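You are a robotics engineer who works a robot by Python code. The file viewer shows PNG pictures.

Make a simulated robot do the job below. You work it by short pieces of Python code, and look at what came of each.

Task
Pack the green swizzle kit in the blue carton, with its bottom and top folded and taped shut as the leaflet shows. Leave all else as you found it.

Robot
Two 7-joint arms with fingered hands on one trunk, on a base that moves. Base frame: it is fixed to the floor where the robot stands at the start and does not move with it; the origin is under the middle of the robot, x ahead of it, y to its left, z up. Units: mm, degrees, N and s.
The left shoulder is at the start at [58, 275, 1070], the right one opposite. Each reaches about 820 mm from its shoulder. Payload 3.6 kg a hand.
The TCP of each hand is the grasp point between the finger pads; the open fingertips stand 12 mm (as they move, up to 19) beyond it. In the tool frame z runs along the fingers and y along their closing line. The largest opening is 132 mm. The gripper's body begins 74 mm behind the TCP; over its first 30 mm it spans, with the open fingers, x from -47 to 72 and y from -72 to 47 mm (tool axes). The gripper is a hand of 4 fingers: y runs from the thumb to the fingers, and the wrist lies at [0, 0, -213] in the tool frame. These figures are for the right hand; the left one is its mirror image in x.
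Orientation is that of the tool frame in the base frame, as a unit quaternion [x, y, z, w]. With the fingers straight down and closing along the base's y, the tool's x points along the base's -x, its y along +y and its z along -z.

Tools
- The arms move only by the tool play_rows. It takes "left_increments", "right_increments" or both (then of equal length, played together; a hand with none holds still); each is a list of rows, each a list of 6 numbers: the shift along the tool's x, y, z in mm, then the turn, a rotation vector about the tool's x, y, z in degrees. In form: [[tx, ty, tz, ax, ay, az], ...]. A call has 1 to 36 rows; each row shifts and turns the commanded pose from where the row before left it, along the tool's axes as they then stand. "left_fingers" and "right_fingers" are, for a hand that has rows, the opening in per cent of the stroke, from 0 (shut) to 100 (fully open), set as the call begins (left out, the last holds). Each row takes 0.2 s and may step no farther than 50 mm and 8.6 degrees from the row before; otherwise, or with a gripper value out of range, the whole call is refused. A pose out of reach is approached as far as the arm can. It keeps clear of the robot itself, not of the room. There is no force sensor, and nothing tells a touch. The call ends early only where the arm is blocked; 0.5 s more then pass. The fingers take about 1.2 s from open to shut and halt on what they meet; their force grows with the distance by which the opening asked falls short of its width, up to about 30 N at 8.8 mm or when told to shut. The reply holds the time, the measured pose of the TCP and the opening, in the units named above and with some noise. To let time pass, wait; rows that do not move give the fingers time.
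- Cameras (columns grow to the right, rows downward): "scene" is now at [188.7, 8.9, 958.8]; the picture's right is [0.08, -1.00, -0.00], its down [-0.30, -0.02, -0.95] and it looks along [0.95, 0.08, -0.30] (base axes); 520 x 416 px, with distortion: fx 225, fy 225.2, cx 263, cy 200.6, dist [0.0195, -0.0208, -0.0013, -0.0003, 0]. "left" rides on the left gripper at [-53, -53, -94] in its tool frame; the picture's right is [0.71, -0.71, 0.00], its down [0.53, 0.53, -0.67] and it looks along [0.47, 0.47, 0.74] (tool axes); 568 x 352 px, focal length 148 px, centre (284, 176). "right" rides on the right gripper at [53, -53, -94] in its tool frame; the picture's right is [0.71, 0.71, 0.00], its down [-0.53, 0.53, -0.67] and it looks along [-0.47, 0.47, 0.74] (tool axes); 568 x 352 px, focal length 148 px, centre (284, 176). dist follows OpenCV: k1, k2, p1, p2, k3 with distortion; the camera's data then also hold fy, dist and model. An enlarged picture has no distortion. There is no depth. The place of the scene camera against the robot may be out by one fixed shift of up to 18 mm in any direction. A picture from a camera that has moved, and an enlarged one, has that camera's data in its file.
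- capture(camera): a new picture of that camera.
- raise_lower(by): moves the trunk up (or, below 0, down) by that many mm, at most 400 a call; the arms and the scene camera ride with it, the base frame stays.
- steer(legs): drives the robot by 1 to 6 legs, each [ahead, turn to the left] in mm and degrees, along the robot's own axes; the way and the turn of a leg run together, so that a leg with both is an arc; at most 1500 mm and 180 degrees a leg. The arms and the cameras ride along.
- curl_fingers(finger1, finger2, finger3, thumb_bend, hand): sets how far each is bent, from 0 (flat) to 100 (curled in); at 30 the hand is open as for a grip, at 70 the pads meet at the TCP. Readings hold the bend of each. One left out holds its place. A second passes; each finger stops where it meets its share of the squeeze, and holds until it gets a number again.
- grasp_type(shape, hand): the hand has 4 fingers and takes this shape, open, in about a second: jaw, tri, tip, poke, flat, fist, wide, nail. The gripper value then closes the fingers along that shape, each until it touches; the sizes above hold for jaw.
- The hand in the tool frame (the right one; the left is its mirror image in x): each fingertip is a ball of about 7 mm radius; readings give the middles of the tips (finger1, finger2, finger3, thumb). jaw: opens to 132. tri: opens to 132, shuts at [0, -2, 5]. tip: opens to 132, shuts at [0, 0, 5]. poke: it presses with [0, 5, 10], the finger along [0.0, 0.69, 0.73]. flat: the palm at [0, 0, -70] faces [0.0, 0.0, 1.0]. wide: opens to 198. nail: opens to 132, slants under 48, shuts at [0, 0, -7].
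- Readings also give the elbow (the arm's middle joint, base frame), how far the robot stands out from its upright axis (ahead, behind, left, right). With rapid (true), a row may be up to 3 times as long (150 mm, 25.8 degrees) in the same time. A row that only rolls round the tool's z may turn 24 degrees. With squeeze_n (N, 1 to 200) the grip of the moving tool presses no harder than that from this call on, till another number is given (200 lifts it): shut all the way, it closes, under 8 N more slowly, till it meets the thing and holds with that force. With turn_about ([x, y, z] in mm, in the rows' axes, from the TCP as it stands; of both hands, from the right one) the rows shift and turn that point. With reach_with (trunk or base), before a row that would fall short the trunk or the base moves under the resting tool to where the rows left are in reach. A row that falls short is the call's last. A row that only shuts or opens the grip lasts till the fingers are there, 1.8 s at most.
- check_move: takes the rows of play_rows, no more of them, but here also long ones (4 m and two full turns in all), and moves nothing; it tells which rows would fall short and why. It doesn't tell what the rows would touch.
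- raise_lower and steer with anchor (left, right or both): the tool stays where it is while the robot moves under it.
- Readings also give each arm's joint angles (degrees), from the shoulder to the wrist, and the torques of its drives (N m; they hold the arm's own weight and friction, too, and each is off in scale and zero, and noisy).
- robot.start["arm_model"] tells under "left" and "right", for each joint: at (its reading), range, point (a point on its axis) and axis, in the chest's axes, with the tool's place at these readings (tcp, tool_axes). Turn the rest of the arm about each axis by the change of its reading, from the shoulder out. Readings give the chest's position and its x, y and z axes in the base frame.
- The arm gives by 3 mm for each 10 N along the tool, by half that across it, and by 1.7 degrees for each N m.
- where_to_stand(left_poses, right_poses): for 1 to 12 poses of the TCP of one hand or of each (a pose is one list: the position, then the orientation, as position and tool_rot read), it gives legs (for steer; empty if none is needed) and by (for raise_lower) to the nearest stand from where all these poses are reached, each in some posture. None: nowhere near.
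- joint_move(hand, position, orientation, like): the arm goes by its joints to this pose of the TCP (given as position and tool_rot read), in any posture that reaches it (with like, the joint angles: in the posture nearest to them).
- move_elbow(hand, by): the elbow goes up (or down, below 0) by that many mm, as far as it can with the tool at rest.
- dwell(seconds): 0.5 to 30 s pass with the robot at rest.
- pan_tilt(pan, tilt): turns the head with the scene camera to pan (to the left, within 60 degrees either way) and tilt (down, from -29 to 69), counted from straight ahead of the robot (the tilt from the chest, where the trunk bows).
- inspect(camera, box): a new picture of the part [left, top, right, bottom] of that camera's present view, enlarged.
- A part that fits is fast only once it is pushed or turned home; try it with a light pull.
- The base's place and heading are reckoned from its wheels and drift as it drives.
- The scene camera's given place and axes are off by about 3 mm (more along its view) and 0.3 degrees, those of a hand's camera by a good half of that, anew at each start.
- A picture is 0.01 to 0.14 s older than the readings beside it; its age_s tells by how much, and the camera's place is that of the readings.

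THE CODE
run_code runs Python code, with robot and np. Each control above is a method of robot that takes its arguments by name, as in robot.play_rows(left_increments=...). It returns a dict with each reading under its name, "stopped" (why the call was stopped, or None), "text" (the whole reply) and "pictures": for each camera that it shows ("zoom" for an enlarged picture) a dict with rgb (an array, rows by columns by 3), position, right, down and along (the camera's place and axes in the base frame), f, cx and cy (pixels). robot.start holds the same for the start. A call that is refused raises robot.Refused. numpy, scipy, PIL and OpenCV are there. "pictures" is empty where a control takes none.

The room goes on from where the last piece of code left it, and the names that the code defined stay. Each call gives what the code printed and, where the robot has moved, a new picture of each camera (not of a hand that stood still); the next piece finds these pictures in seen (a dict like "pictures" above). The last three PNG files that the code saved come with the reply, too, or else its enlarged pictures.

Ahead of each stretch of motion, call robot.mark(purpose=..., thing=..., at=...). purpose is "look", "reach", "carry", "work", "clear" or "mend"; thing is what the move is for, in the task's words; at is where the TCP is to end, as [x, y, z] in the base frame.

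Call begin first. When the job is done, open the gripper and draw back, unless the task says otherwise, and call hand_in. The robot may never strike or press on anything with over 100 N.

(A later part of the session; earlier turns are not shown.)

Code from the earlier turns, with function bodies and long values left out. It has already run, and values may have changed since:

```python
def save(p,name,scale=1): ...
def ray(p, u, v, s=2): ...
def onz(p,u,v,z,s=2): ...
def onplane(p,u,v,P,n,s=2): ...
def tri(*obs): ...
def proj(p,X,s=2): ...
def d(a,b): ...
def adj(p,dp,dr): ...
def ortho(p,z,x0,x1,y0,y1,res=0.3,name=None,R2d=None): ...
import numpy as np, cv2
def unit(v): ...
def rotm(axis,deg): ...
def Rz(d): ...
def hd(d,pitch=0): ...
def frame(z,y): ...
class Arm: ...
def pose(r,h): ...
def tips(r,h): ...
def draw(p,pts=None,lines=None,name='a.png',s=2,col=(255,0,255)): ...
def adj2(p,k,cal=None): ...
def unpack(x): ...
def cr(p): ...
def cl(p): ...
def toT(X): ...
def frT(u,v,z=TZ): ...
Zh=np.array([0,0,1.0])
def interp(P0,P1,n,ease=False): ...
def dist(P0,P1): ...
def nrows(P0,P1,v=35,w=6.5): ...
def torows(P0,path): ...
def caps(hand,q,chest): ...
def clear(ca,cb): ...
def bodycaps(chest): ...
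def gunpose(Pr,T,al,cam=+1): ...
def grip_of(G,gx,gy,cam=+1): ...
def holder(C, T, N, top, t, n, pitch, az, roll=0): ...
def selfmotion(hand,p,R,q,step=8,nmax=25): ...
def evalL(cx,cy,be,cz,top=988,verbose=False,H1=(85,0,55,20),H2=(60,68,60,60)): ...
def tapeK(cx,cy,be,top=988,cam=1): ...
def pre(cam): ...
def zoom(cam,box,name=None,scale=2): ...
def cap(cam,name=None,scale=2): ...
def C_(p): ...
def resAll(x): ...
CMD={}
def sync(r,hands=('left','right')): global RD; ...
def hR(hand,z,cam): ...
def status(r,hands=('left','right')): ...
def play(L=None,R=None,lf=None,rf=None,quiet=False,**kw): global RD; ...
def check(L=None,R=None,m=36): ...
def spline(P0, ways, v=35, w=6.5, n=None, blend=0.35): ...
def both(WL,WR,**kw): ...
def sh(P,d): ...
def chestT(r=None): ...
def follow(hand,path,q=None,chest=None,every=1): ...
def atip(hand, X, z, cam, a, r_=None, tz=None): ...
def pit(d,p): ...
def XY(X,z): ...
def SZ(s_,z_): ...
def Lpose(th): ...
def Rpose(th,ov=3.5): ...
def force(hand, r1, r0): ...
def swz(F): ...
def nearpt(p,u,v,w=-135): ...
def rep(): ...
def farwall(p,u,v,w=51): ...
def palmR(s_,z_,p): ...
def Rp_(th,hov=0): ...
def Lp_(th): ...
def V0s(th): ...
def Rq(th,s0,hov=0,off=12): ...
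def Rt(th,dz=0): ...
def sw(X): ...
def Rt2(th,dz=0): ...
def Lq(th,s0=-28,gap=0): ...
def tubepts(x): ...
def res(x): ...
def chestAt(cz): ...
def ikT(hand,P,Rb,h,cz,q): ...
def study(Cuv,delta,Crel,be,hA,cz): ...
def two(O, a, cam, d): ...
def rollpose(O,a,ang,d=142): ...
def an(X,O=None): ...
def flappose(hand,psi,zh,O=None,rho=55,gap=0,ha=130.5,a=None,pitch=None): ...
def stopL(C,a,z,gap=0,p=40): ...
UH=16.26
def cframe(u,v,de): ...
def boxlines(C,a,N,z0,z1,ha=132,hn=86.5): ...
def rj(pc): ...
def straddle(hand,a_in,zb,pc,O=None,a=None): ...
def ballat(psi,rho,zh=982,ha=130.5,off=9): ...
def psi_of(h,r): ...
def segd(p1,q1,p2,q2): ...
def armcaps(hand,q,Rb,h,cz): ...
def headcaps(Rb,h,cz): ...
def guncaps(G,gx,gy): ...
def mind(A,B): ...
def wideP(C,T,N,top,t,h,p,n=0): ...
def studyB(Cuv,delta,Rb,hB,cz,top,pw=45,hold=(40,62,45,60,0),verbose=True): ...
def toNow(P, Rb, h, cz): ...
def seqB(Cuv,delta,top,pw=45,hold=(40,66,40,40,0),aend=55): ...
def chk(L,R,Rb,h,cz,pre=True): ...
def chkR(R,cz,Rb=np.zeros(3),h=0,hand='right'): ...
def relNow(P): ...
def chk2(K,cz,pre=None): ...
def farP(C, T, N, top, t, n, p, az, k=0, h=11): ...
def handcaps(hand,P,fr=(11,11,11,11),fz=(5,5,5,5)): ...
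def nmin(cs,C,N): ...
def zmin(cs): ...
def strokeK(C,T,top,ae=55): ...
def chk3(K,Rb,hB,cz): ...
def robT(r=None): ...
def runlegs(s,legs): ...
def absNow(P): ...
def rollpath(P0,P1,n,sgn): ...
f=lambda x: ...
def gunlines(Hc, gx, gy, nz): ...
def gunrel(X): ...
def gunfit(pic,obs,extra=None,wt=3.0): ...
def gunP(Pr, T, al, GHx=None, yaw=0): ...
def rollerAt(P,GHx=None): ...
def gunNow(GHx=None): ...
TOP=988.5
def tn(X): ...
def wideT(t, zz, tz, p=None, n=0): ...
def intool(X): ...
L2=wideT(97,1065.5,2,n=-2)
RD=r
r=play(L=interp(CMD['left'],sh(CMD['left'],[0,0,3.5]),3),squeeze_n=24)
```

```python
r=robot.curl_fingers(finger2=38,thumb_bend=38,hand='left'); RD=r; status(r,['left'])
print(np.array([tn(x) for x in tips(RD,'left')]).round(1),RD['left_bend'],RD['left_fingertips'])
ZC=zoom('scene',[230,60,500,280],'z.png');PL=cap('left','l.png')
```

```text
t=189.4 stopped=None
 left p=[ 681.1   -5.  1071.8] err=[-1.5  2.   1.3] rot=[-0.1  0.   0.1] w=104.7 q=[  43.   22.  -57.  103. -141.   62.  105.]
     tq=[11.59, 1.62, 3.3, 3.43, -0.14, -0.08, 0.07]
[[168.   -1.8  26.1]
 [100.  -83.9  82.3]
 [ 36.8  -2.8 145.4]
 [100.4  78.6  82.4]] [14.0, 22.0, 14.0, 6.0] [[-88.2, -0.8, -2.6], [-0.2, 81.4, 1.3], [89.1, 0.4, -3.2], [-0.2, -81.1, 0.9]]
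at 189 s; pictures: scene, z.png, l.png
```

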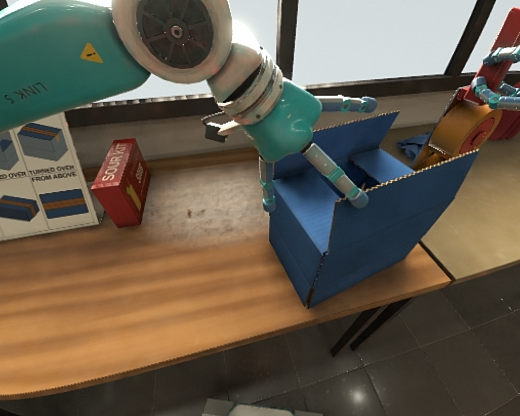

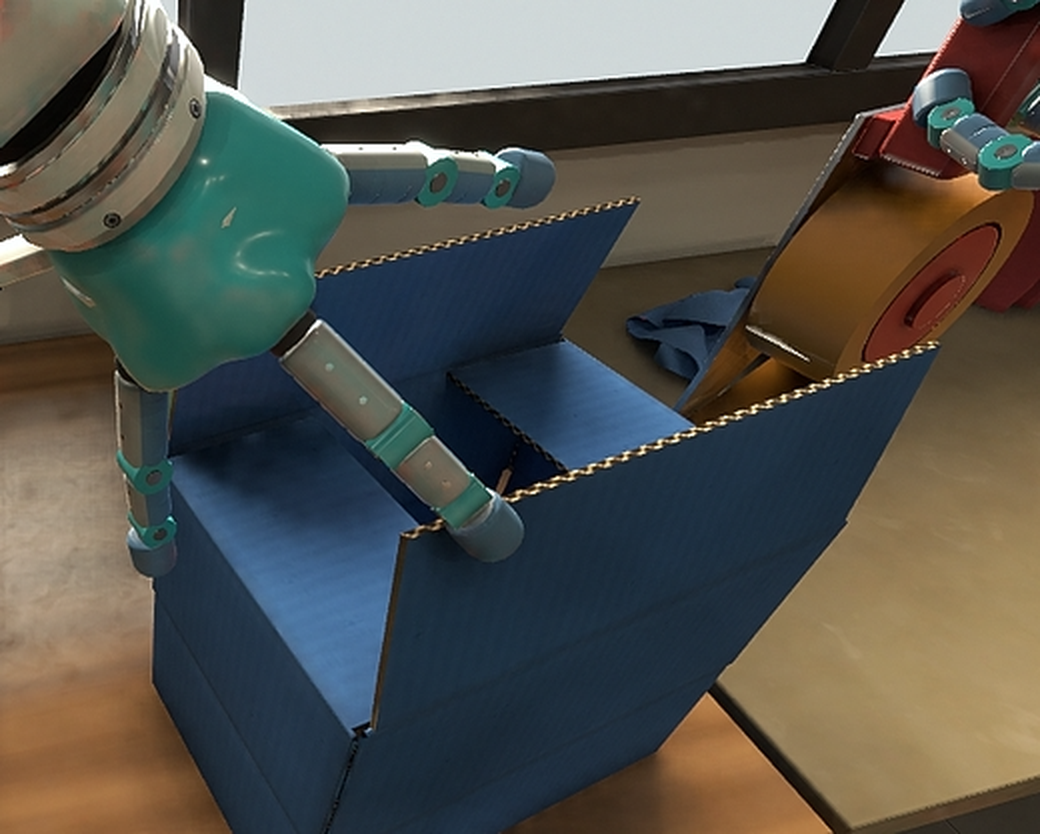

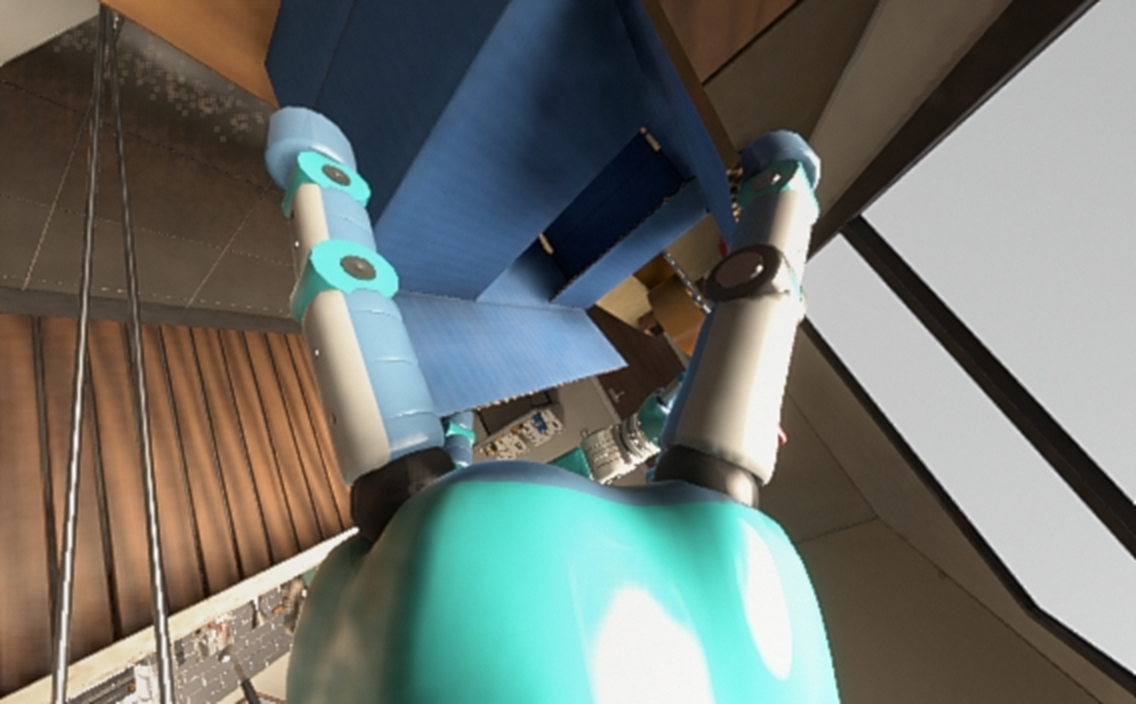

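```python
print(RD['left_shape'])
P=CMD['left']
r=play(L=[P,P,sh(P,[0,0,-1]),sh(P,[0,0,-2])],lf=55,squeeze_n=200)
print(np.array([tn(x) for x in tips(RD,'left')]).round(1),RD['left_bend'],RD['left_fingertips'],RD['left_shape'])
ZC=zoom('scene',[230,60,500,280],'z.png');PL=cap('left','l.png')
```

```text
fingers
t=190.7 stopped=None
 left p=[ 681.    -6.3 1068.5] err=[-1.6  0.7  0. ] rot=[-0.1  0.   0.1] w=137.7 q=[  43.   22.  -57.  103. -141.   61.  105.]
     tq=[10.87, 2.77, 2.7, 2.9, -0.08, 0.24, 0.11]
[[144.3  -3.9  32.1]
 [101.3 -88.9  82. ]
 [ 48.   -3.1 119.9]
 [101.2  82.9  81.5]] [35.0, 17.0, 35.0, 11.0] [[-65.2, 0.6, 5.6], [0.0, 85.7, -2.6], [65.0, 0.0, 5.0], [0.0, -86.1, -2.2]] wide
at 191 s; pictures: scene, left, z.png, l.png
```

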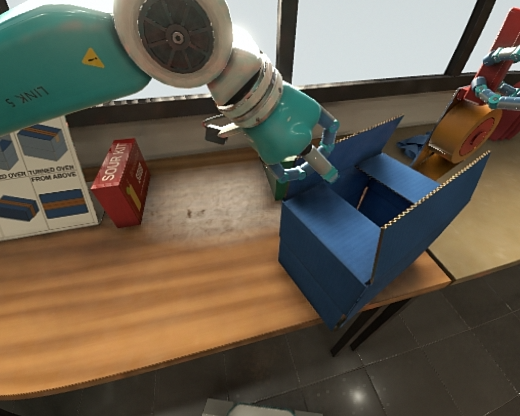

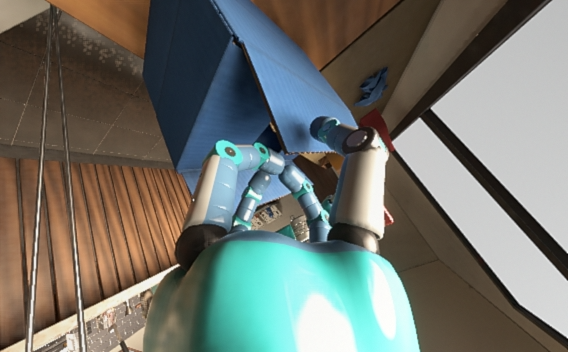

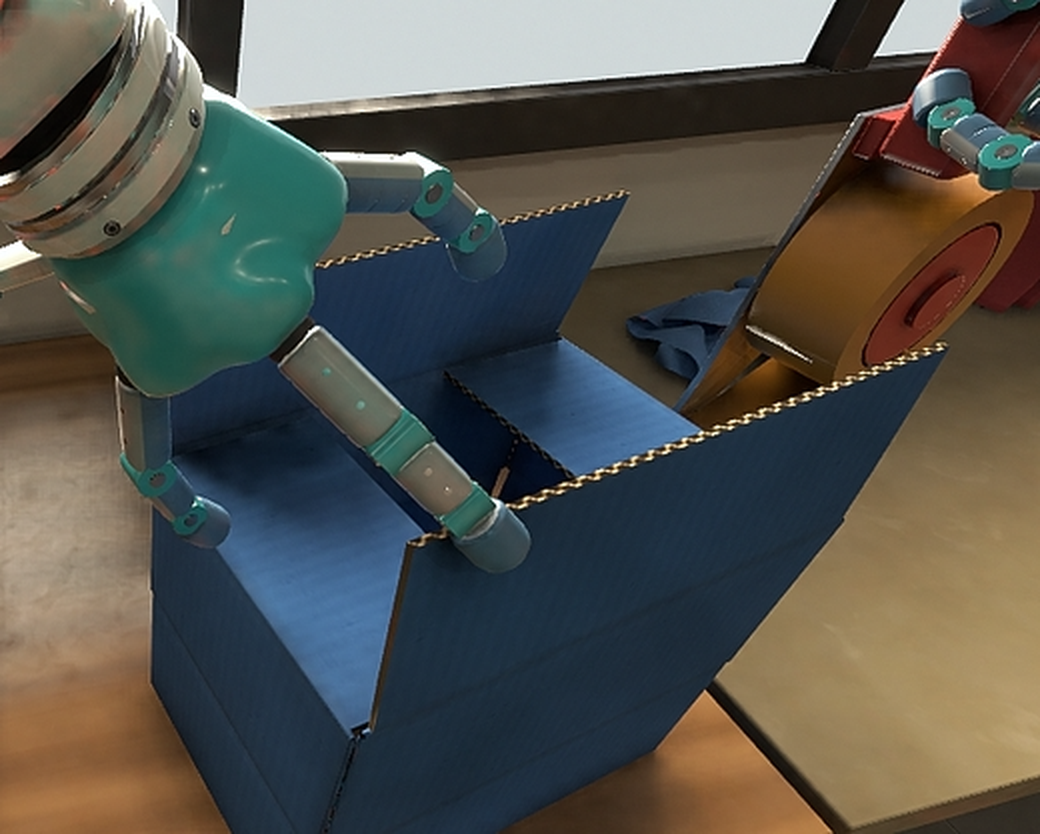

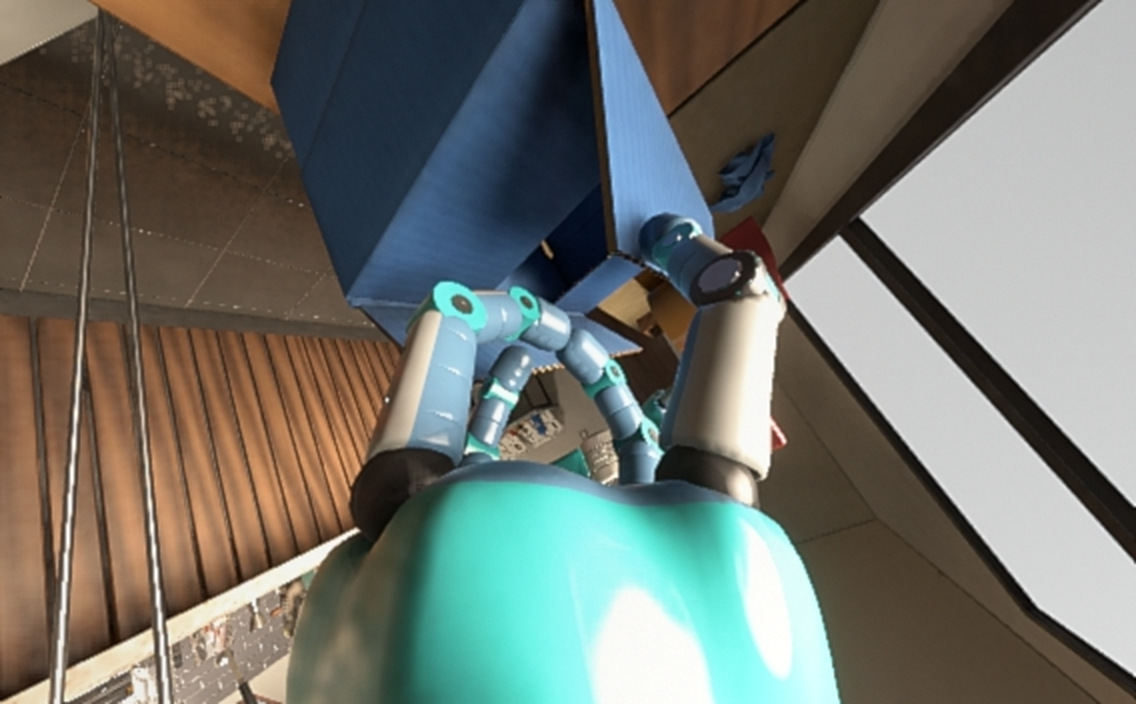

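```python
S=cap('scene','s.png');ZC=zoom('scene',[260,100,510,340],'z.png');PL=cap('left','l.png'); PR=cap('right')
```

```text
at 192 s; pictures: s.png, z.png, l.png
```

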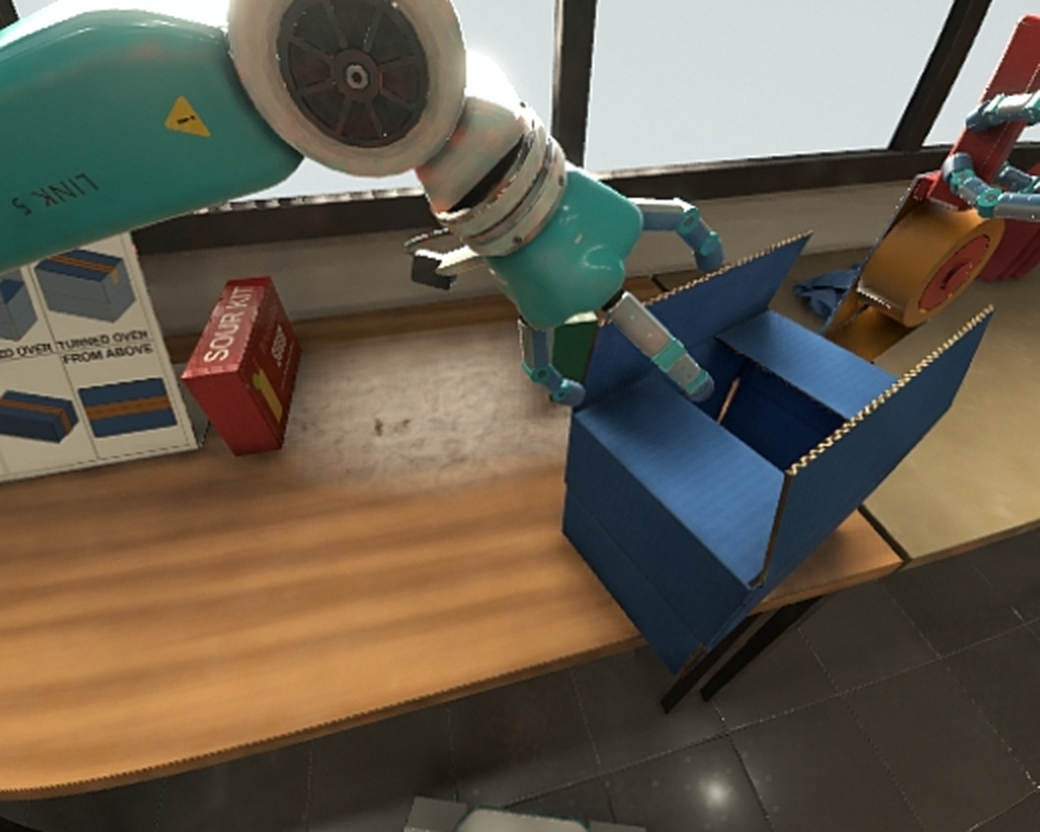

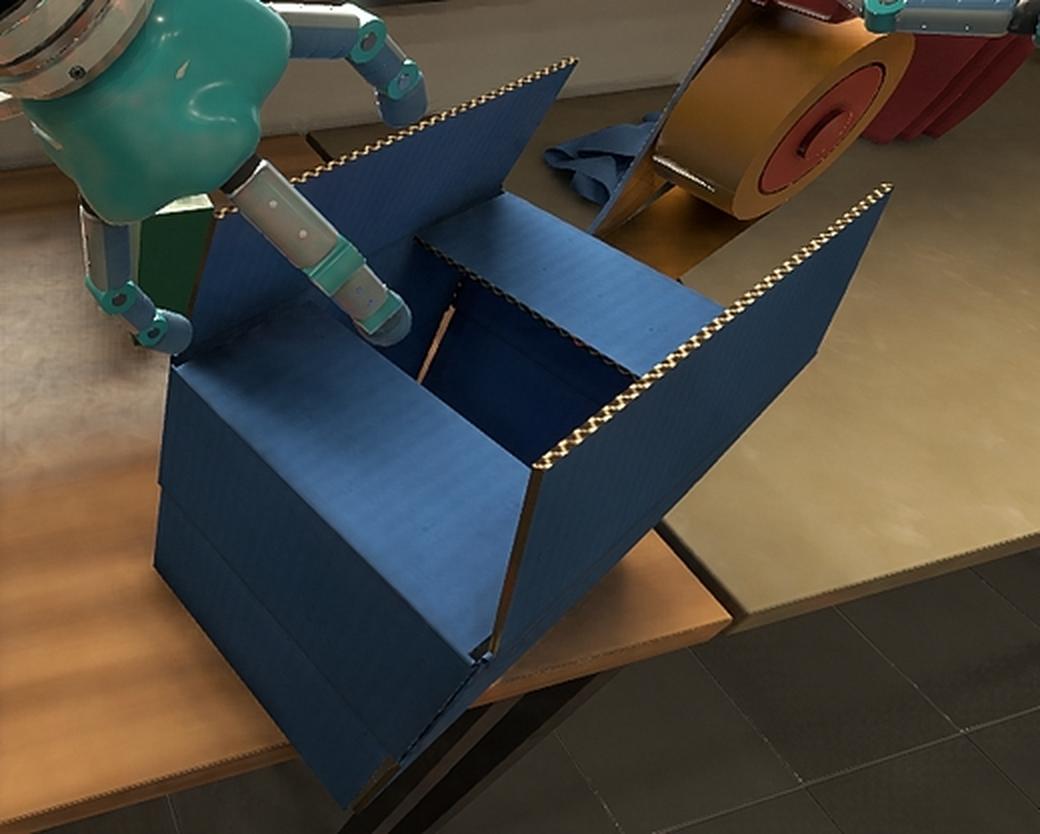

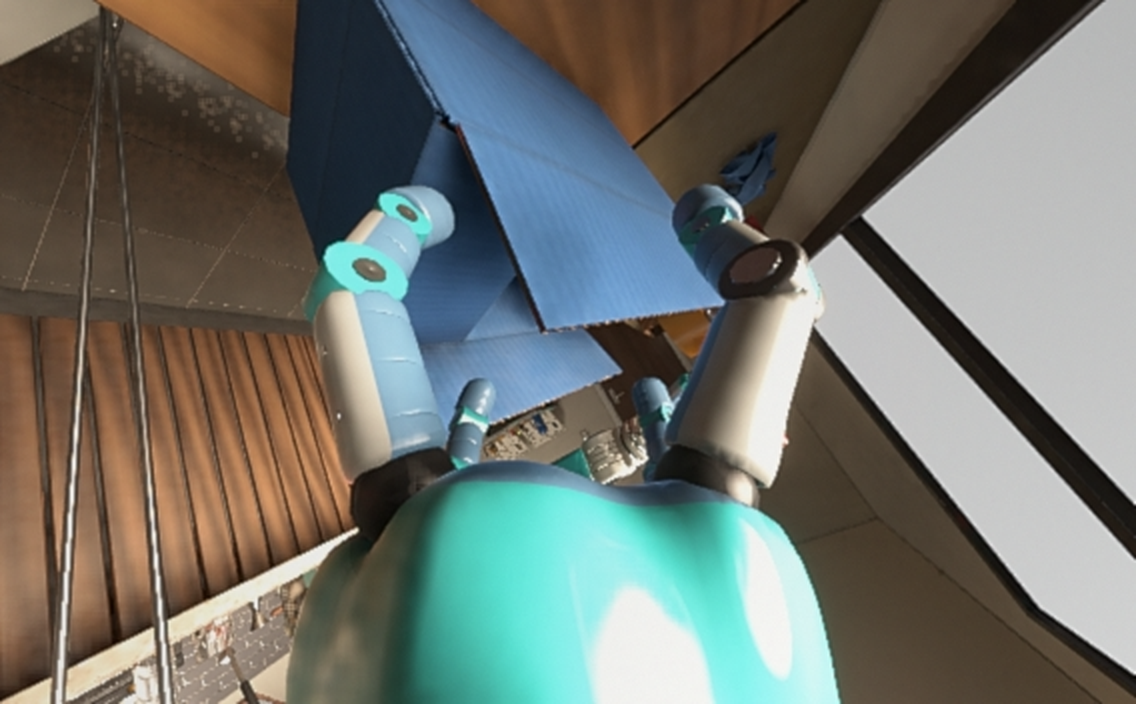

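```python
Zc=C_(ZC)
pts={}
for nm,uv,z in [('LN top',(474,662),983.5),('LF top',(174,367),983.5),('RF top',(506,192),983.5),('RN crease',(817,352),985),('LF bot',(155,565),799),('LN bot s',(346,808),799),('rim LN',(540,468),1070),('rim RN',(889,186),1070),('rim LF',(218,213),1068),('rim RF',(576,60),1068)]:
    X=onz(Zc,*uv,z); pts[nm]=X; print(nm,toT(X).round(1),tn(X).round(1))
Cn=(pts['LN top']+pts['RF top']+pts['LF top']+pts['RN crease'])/4; Tn=unit(XY(pts['LF top']-pts['RF top']+pts['LN top']-pts['RN crease'],0))
print(toT(Cn),np.degrees(np.arctan2(Tn[1],Tn[0]))-UH, tn(Cn))
print('roller',tn(rollerAt(pose(RD,'right'))))
```

```text
LN top [-38.6 281.8 983.5] [ 106.6 -155.5   -5. ]
LF top [120.2 334.1 983.5] [131.7   9.8  -5. ]
RF top [210.2  87.5 983.5] [-126.5   57.5   -5. ]
RN crease [ 49.7  33.1 985. ] [-153.4 -109.9   -3.5]
LF bot [122.3 331.3 799. ] [ 128.6   11.3 -189.5]
LN bot s [-34.2 280.1 799. ] [ 104.2 -151.5 -189.5]
rim LN [ -21.   283.3 1070. ] [ 105.1 -137.9   81.5]
rim RN [  65.4   48.4 1070. ] [-140.9  -91.8   81.5]
rim LF [ 120.2  322.4 1068. ] [120.2   7.8  79.5]
rim RF [ 205.4   84.9 1068. ] [-128.2   52.3   79.5]
[ 85.4 184.1 983.9] 109.78917408654728 [-10.4 -49.6  -4.6]
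roller [-178.6    1.1  -51.5]
at 192 s; pictures: none, as the robot has not moved
```

```python
Cn=XY(Cn,0); Nn=np.cross(Tn,Zh)
rimA=pts['rim LF']; rimD=unit(XY(pts['rim LF']-pts['rim RF'],0))
Xp=XY(rimA-rimD*42,0)
Rv=hR('left',-Zh,rimD)
Wl=spline(CMD['left'],[sh(CMD['left'],[0,0,38]),(XY(Xp,1105),Rv)],v=25,w=7)
print(len(Wl)); check(L=Wl+[(XY(Xp,1055),Rv)])
robot.mark(purpose='mend',thing='blue carton',at=[float(x) for x in XY(Xp,1058)])
r=robot.grasp_type(shape='jaw',hand='left'); RD=r; print(r['left_fingertips'])
r=play(L=Wl,lf=28)
ZLf=zoom('left',[150,40,420,240],None)
draw(C_(ZLf),lines=[[XY(pts['rim LF'],1070),XY(pts['rim RF'],1070)]]+boxlines(Cn,Tn,Nn,883,985)[1:2],name='a.png')
ZC=zoom('scene',[260,60,510,300],None)
draw(C_(ZC),lines=[[XY(pts['rim LF'],1070),XY(pts['rim RF'],1070)]]+boxlines(Cn,Tn,Nn,883,985)[1:2],pts=list(tips(RD,'left')),name='b.png');
```

```text
12
every row is in reach (13 rows)
[[-72.2, -0.3, 5.2], [-0.2, 73.3, 5.1], [71.7, -0.2, 5.6], [-0.3, -71.8, 5.5]]
t=196.1 stopped=None
 left p=[ 706.4  -17.3 1105.2] err=[-0.2 -0.3  0.2] rot=[-0.1  0.  -0. ] w=36.4 q=[  66.   -3.  -44.   62. -133.  104.  147.]
     tq=[14.0, 1.88, 2.38, 3.67, -0.01, 0.03, 0.01]
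at 196 s; pictures: scene, left, a.png, b.png
```

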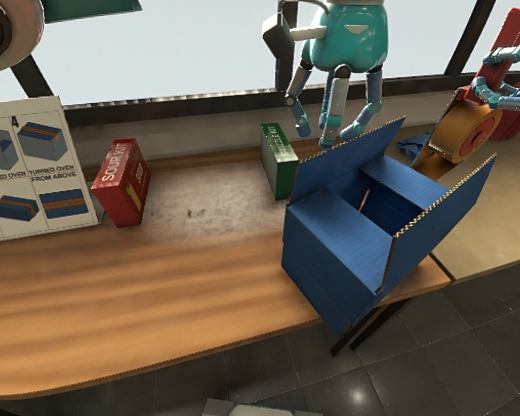

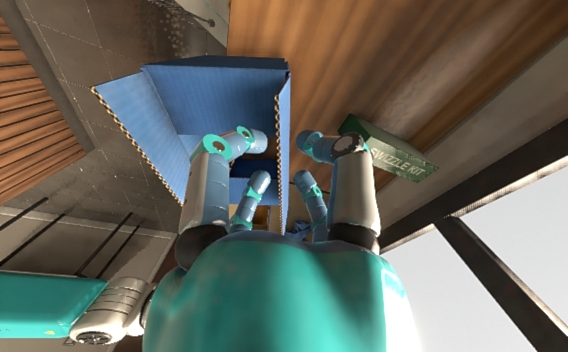

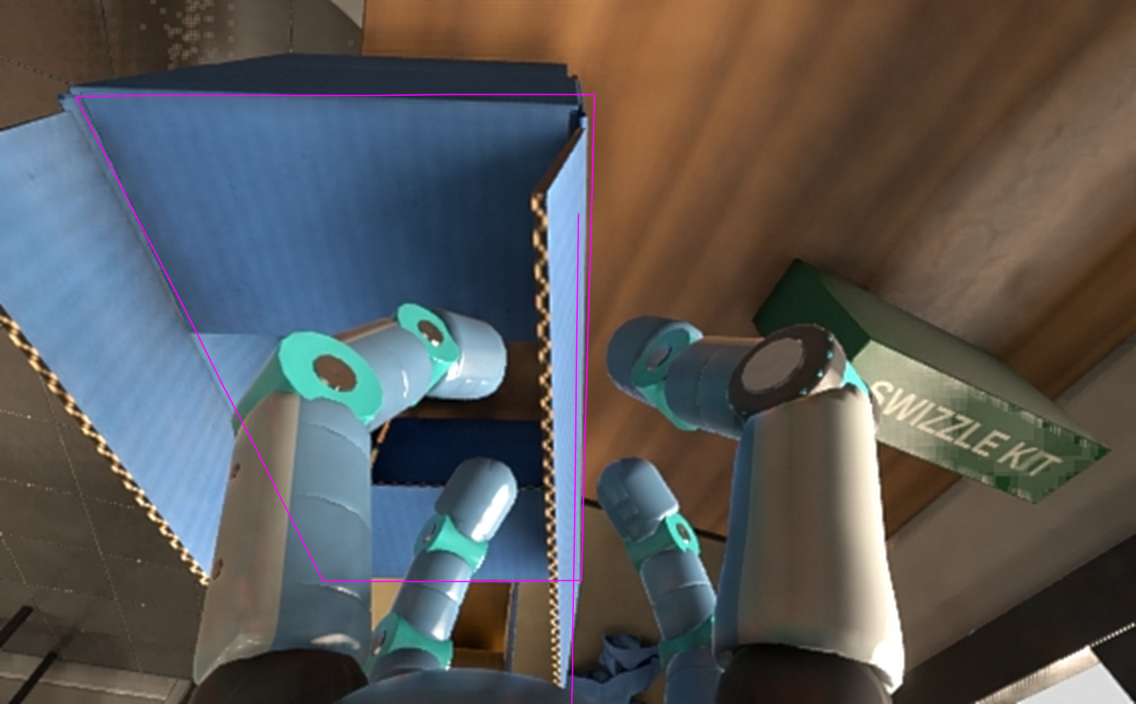

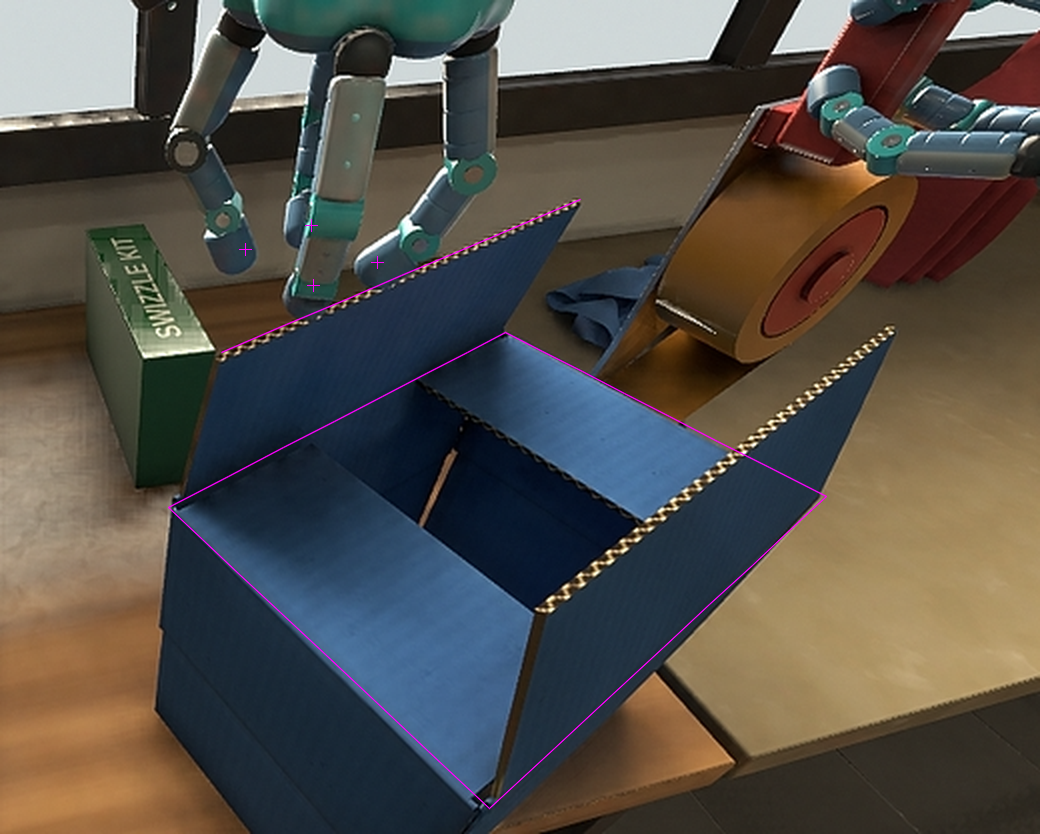

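```python
Zc=C_(ZC);Lc=C_(ZLf)
A,e=tri((Zc,220,356),(Lc,538,198)); B,e2=tri((Zc,577,203),(Lc,557,686)); print(toT(A),e,toT(B),e2,np.linalg.norm(A-B))
Hh,e=tri((Zc,180,499),(Lc,581,128)); print('hinge LF',toT(Hh),e)
rimD=unit(XY(A-B,0)); rimN=np.cross(rimD,Zh)
print('lean',np.degrees(np.arctan2((Hh-A)@rimN,A[2]-Hh[2])),np.degrees(np.arctan2(rimD[1],rimD[0]))-UH)
Xp=XY(A-rimD*40,0)+rimN*1.2
Pp=(XY(Xp,1061),hR('left',-Zh,rimD))
# carton centre as seen from the flap
Cn2=XY(Hh,0)-rimD*127.5-rimN*85; print(toT(Cn2),toT(Cn))
Ctar=frT(132,208,0); Ttar=hd(UH+101)
dth=np.degrees(np.arctan2(np.cross(rimD,Ttar)[2],rimD@Ttar))
Pd=(XY(Ctar+Rz(dth)@(Xp-Cn2),1061),Rz(dth)@Pp[1]); print(dth,toT(Pd[0]))
check(L=[Pp,Pd,sh(Pd,[0,0,18]),sh(Pd,-np.cross(Ttar,Zh)*80+[0,0,-65]),sh(Pd,-np.cross(Ttar,Zh)*150+[0,0,20])])
for P,res in zip([Pp,Pd],follow('left',[Pp,Pd,sh(Pd,[0,0,18])])): print(np.round(res[0]),res[1])
```

```text
[ 110.9  325.2 1075. ] [1.7, 1.7] [ 189.1  105.6 1073.9] [3.6, 3.6] 233.12053026283937
hinge LF [121.7 329.6 988.6] [2.1, 2.1]
lean 7.679314509486072 109.61591472133787
[ 84.4 181.    0. ] [ 85.4 184.1   0. ]
-8.615914721337859 [ 188.6  307.5 1061. ]
every row is in reach (5 rows)
[  64.   -1.  -54.   61. -128.   96.  150.] 1.2710574864626038e-13
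[  70.    4.  -58.   52. -120.   90.  133.] 1.6140428288623166e-13
at 196 s; pictures: scene
```

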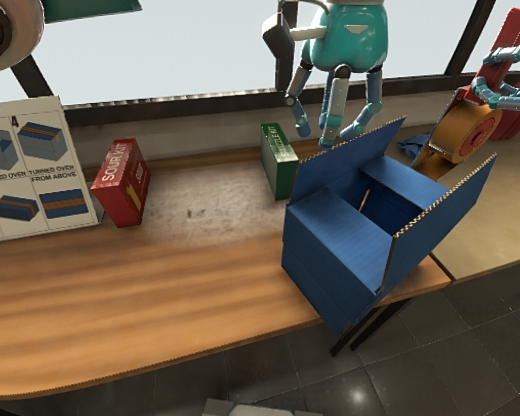

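```python
A=onz(Lc,538,198,1069.5); B=onz(Lc,557,686,1069.5); print(toT(A),toT(B),np.linalg.norm(A-B))
rimD=unit(XY(A-B,0)); rimN=np.cross(rimD,Zh); Hh=onz(Lc,581,128,985.5); print(toT(Hh),'lean',np.degrees(np.arctan2((Hh-A)@rimN,84)),np.degrees(np.arctan2(rimD[1],rimD[0]))-UH)
Xp=XY(A-rimD*40,0)+rimN*1.5
Pp=(XY(Xp,1061),hR('left',-Zh,rimD))
Cn2=XY(Hh,0)-rimD*127.5-rimN*85
dth=np.degrees(np.arctan2(np.cross(rimD,Ttar)[2],rimD@Ttar))
Pd=(XY(Ctar+Rz(dth)@(Xp-Cn2),1061),Rz(dth)@Pp[1])
r=play(L=interp(CMD['left'],Pp,3,True))
r=play(L=[Pp],lf=0,squeeze_n=18)
print(RD['left_fingertips'])
if RD['left_width']<8:
    r=play(L=interp(Pp,Pd,8,True))
S=cap('scene','s.png');PL=cap('left','l.png')
```

```text
[ 110.6  322.1 1069.5] [ 190.1  105.  1069.5] 231.24555431280598
[121.2 327.2 985.5] lean 7.94096917206937 110.10335075228869
t=197.2 stopped=None
 left p=[ 696.2  -16.  1061.6] err=[-1.5  1.3  0.6] rot=[-0.1  0.  -0.5] w=36.4 q=[  61.   -4.  -48.   62. -135.  100.  147.]
     tq=[14.11, 1.4, 2.41, 4.25, 0.02, 0.18, 0.02]
t=198.3 stopped=None
 left p=[ 696.5  -16.3 1061.6] err=[-1.2  1.   0.6] rot=[-0.1  0.  -0.5] w=7.7 q=[  61.   -4.  -48.   62. -135.  100.  147.]
     tq=[14.27, 0.8, 3.22, 3.47, 0.04, -0.01, 0.04]
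[[-12.0, 0.4, 5.6], [0.0, 10.9, 6.2], [12.6, -0.3, 4.7], [-0.9, -10.3, 6.5]]
t=201.1 stopped=None
 left p=[ 749.7   23.6 1060.3] err=[-2.5  2.1 -0.7] rot=[ 0.2 -0.  -0.2] w=6.9 q=[  65.    1.  -47.   55. -132.   96.  130.]
     tq=[15.56, 3.01, 2.63, 3.87, 0.02, 0.14, 0.11]
at 201 s; pictures: scene, left, s.png, l.png
```

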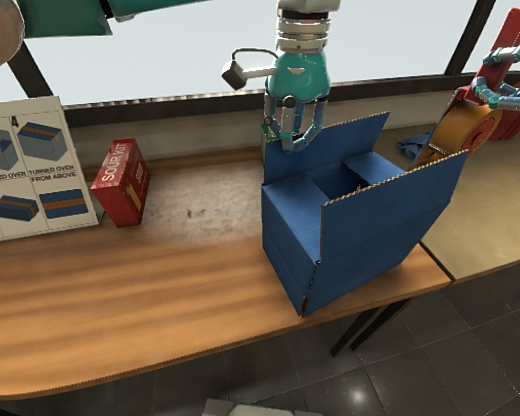

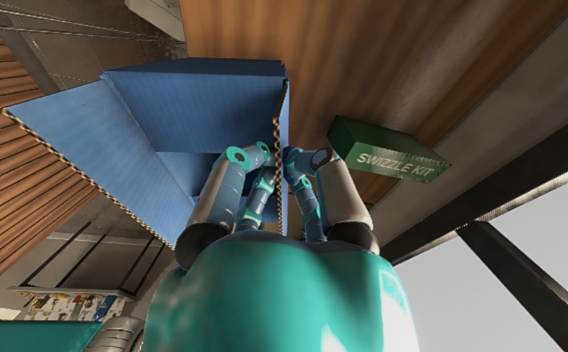

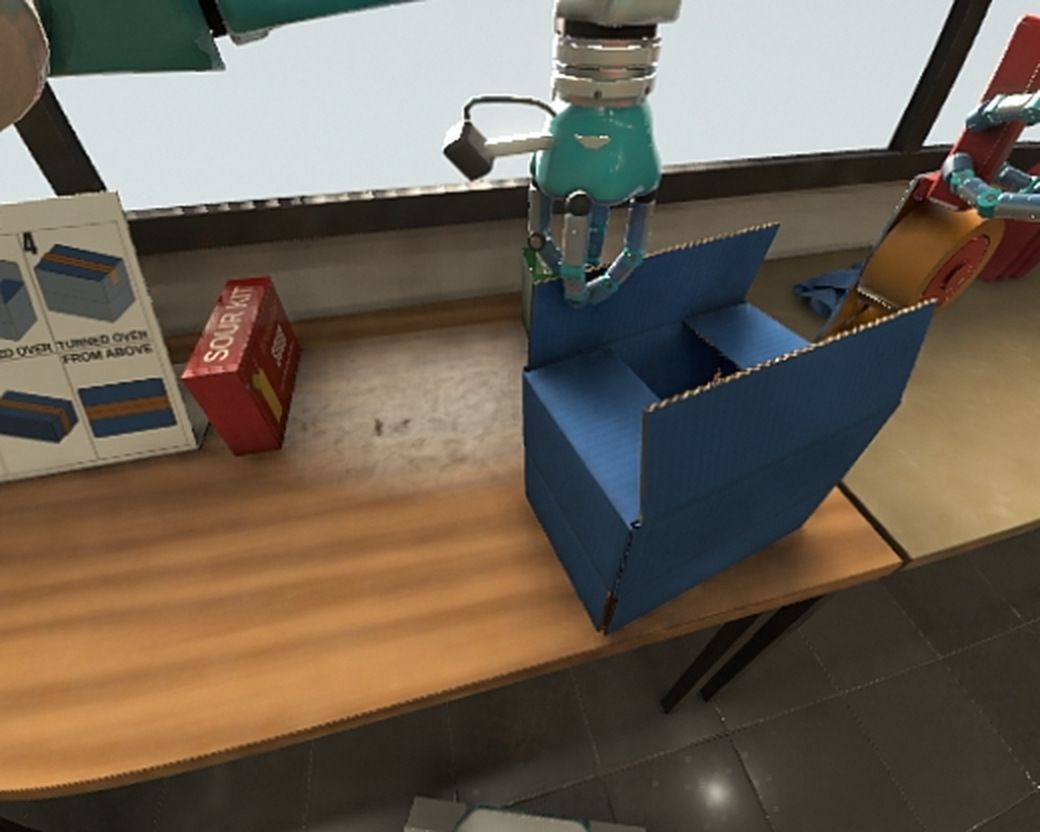

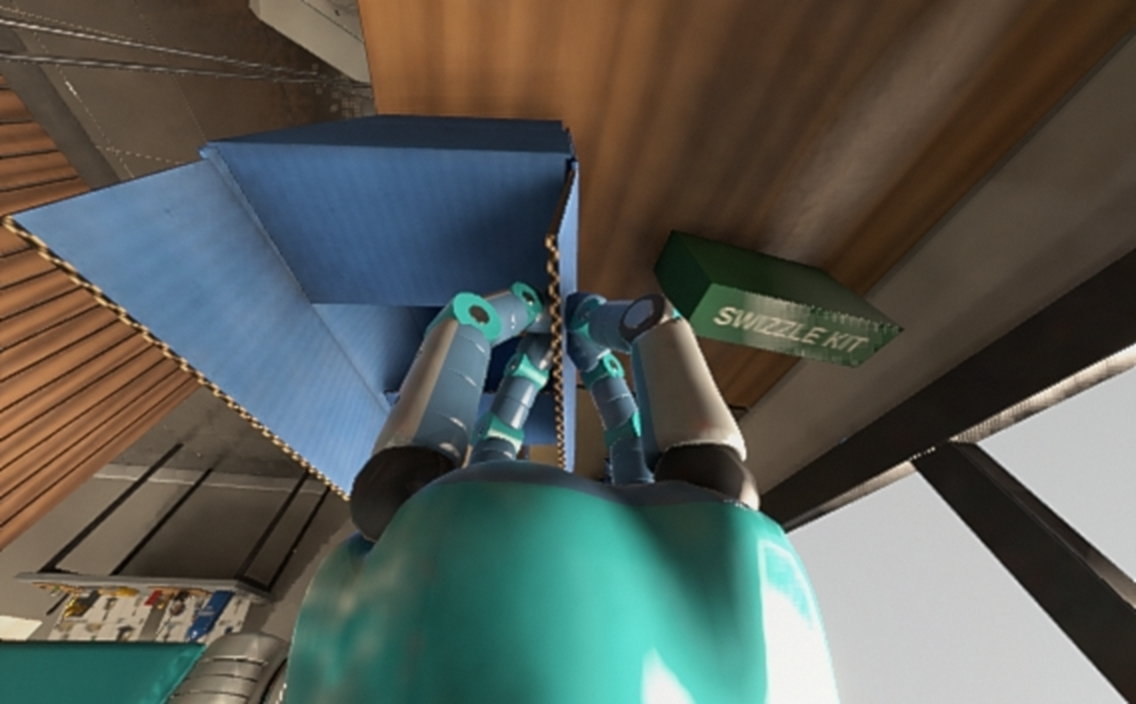

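```python
ZC=zoom('scene',[250,95,490,325],'z.png'); Lc=C_(PL)
for nm,uv,z in [('rim LF',(551,237),1069.5),('rim mid',(560,458),1069.5),('hinge LF',(573,166),985.5),('short hinge N',(212,143),983.5),('short hinge F',(572,153),983.5),('rim LN',(5,220),1069),('rim N mid',(348,497),1069),('hinge LN',(203,160),985.5),('bot LN',(378,115),799),('bot LF',(562,121),799)]:
    X=onz(Lc,*uv,z); print(nm,toT(X).round(1))
```

```text
rim LF [ 171.1  350.1 1069.5]
rim mid [ 194.5  226.9 1069.5]
hinge LF [178.1 354.3 985.5]
short hinge N [  8.7 331.8 983.5]
short hinge F [176.7 359.2 983.5]
rim LN [  22.8  327.  1069. ]
rim N mid [  60.1  148.2 1069. ]
hinge LN [  2.3 323.9 985.5]
bot LN [  0.3 329.7 799. ]
bot LF [170.1 357.1 799. ]
at 201 s; pictures: z.png
```

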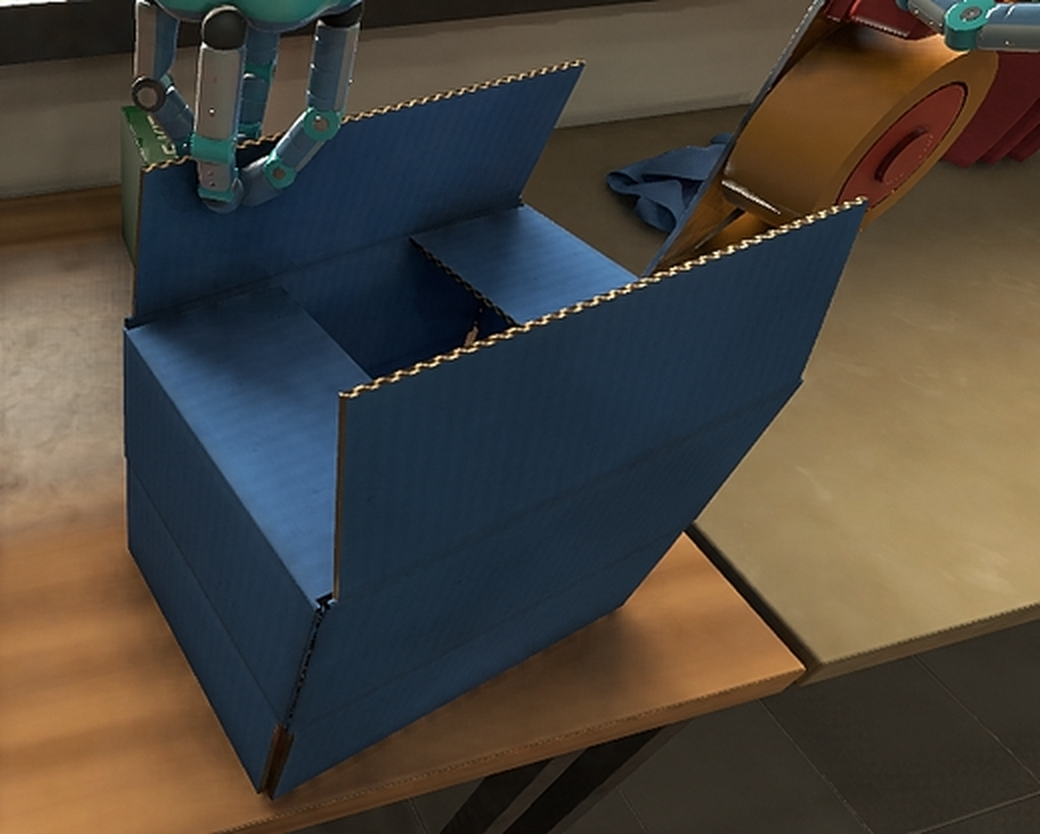

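```python
Zc=C_(ZC)
for nm,uv,z in [('LN top',(317,608),983.5),('LF top',(128,331),983.5),('RF top',(524,205),983.5),('RN crease',(803,381),985),('hinge LN',(334,601),985),('LF bot',(130,549),799),('LN bot',(273,798),799),('RN bot',(620,606),799),('rim LN',(342,395),1068),('rim RN',(865,200),1068),('rim LF',(144,170),1069.5),('rim RF',(583,63),1069.5)]:
    X=onz(Zc,*uv,z); pts[nm]=X; print(nm,toT(X).round(1))
for nm,a,b in [('rim LF',(144,170),(551,237)),('rim LN',(342,395),(5,220)),('LN top',(317,608),(212,143)),('LF top',(128,331),(572,153)),('LF bot',(130,549),(562,121))]:
    X,e=tri((Zc,*a),(Lc,*b)); print('tri',nm,toT(X).round(1),e)
```

```text
LN top [ 14.5 333.  983.5]
LF top [177.7 359.3 983.5]
RF top [228.6 103.1 983.5]
RN crease [ 63.5  70.4 985. ]
hinge LN [ 14.8 326.6 985. ]
LF bot [176.2 358.2 799. ]
LN bot [ 11.3 326.2 799. ]
RN bot [ 59.6  79.  799. ]
rim LN [  37.2  329.6 1068. ]
rim RN [  85.    77.1 1068. ]
rim LF [ 178.8  352.2 1069.5]
rim RF [ 225.9  103.8 1069.5]
tri rim LF [ 171.1  353.3 1074.4] [1.2, 1.2]
tri rim LN [  32.5  331.8 1074. ] [1.3, 1.3]
tri LN top [ 12.7 333.8 987.4] [0.8, 0.8]
tri LF top [176.7 359.5 984.4] [0.1, 0.1]
tri LF bot [170.3 358.7 807.8] [1.0, 1.0]
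at 201 s; pictures: none, as the robot has not moved
```

```python
Cw=XY(frT(121,216),0); Tw=hd(UH+101); aC=-Tw; NC=np.cross(Tw,Zh)
P=CMD['left']; print(tn(P[0]))
robot.mark(purpose='work',thing='far long bottom flap of the blue carton',at=[float(x) for x in XY(Cw+Tw*88,1000)])
r=play(L=[P]+interp(P,sh(P,[0,0,30]),2),lf=16)
ZLf=zoom('left',[220,60,350,190],'z.png')
Lc=C_(ZLf)
```

```text
[76.4 84.1 72.5]
t=203.0 stopped=None
 left p=[ 751.3   23.3 1093.1] err=[-0.9  1.8  2.1] rot=[ 0.1 -0.  -0.2] w=21.4 q=[  67.    2.  -46.   57. -130.  100.  132.]
     tq=[15.23, 1.7, 3.06, 3.26, -0.01, 0.12, 0.03]
at 203 s; pictures: scene, left, z.png
```

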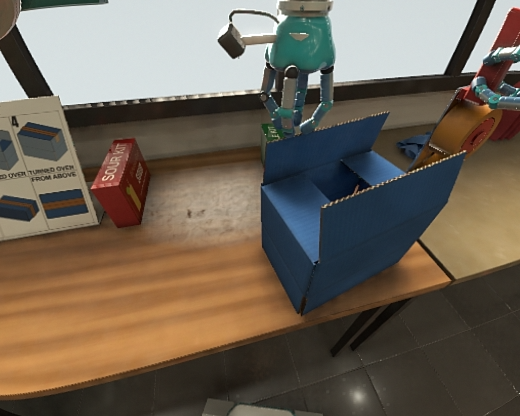

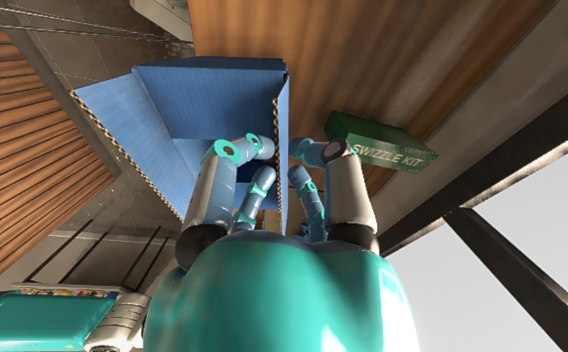

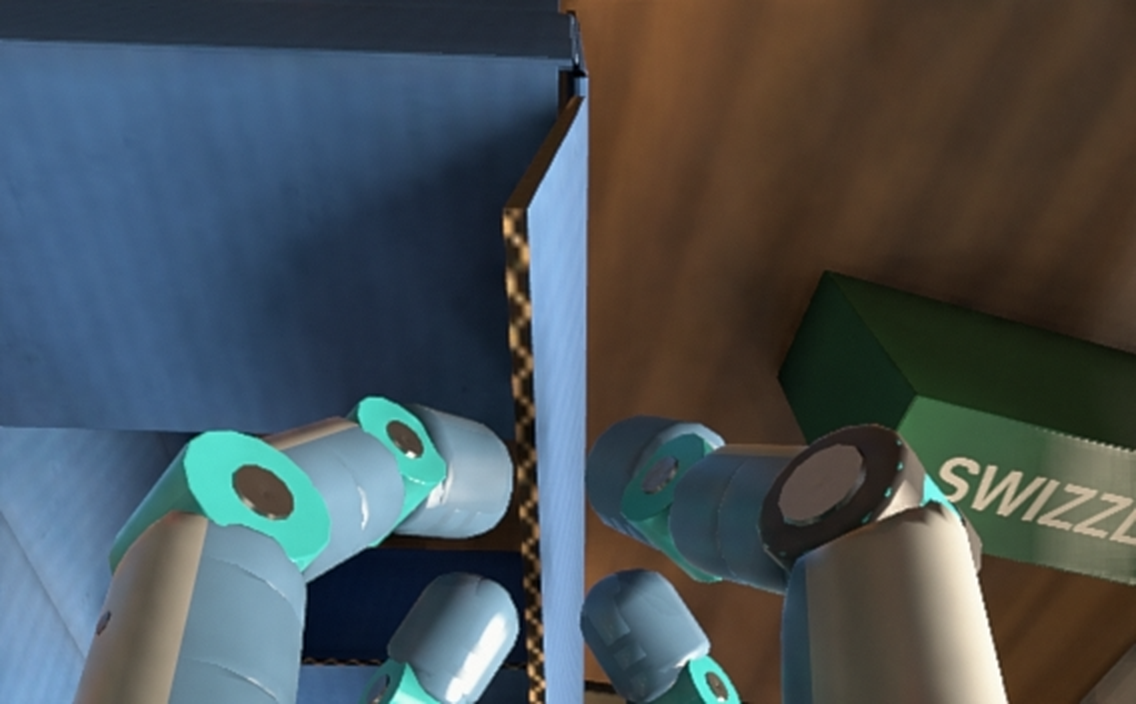

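```python
a_=tn(onz(Lc,516,212,1070.5)); b_=tn(onz(Lc,537,690,1070.5)); h_=tn(onz(Lc,578,97,985.5)); print(a_,b_,h_,tn(pose(RD,'left')[0]))
TF=80
nr=np.interp(TF,[b_[0],a_[0]],[b_[1],a_[1]]); print(nr)
Rv=hR('left',-Zh,Tw)
def gpose(t,n,z,tilt=0):
    # groove point (tool z=8) at (t,n,z); tilt>0: wrist toward +N
    zt=-np.cos(np.radians(tilt))*Zh-np.sin(np.radians(tilt))*NC
    return (XY(Cw+t*Tw+n*NC,z)-8*zt,hR('left',zt,Tw))
P=gpose(TF,nr,1070.5-1)
r=play(L=[CMD['left'],sh(P,[0,0,9]),sh(P,[0,0,4]),P],lf=0,squeeze_n=200)
print(RD['left_fingertips'],tn(pose(RD,'left')[0]))
ZLf=zoom('left',[220,70,350,200],'z.png'); ZC=zoom('scene',[250,90,340,170],'z2.png')
```

```text
[124.4  75.4  82. ] [32.2 75.6 82. ] [124.5  84.9  -3. ] [ 78.5  84.1 104.6]
75.50554660880371
t=204.9 stopped=None
 left p=[ 738.9   19.  1085.1] err=[-4.1 -1.7  7.6] rot=[-0.  -0.2 -0.3] w=0.0 q=[  65.    2.  -46.   60. -130.   99.  133.]
     tq=[10.07, 3.28, 0.52, 1.45, -0.17, 0.17, 0.03]
[[-5.8, 0.1, 4.8], [0.1, 5.5, 3.9], [5.5, 0.3, 6.0], [0.2, -4.1, 6.0]] [80.3 71.1 96.6]
at 205 s; pictures: scene, left, z.png, z2.png
```

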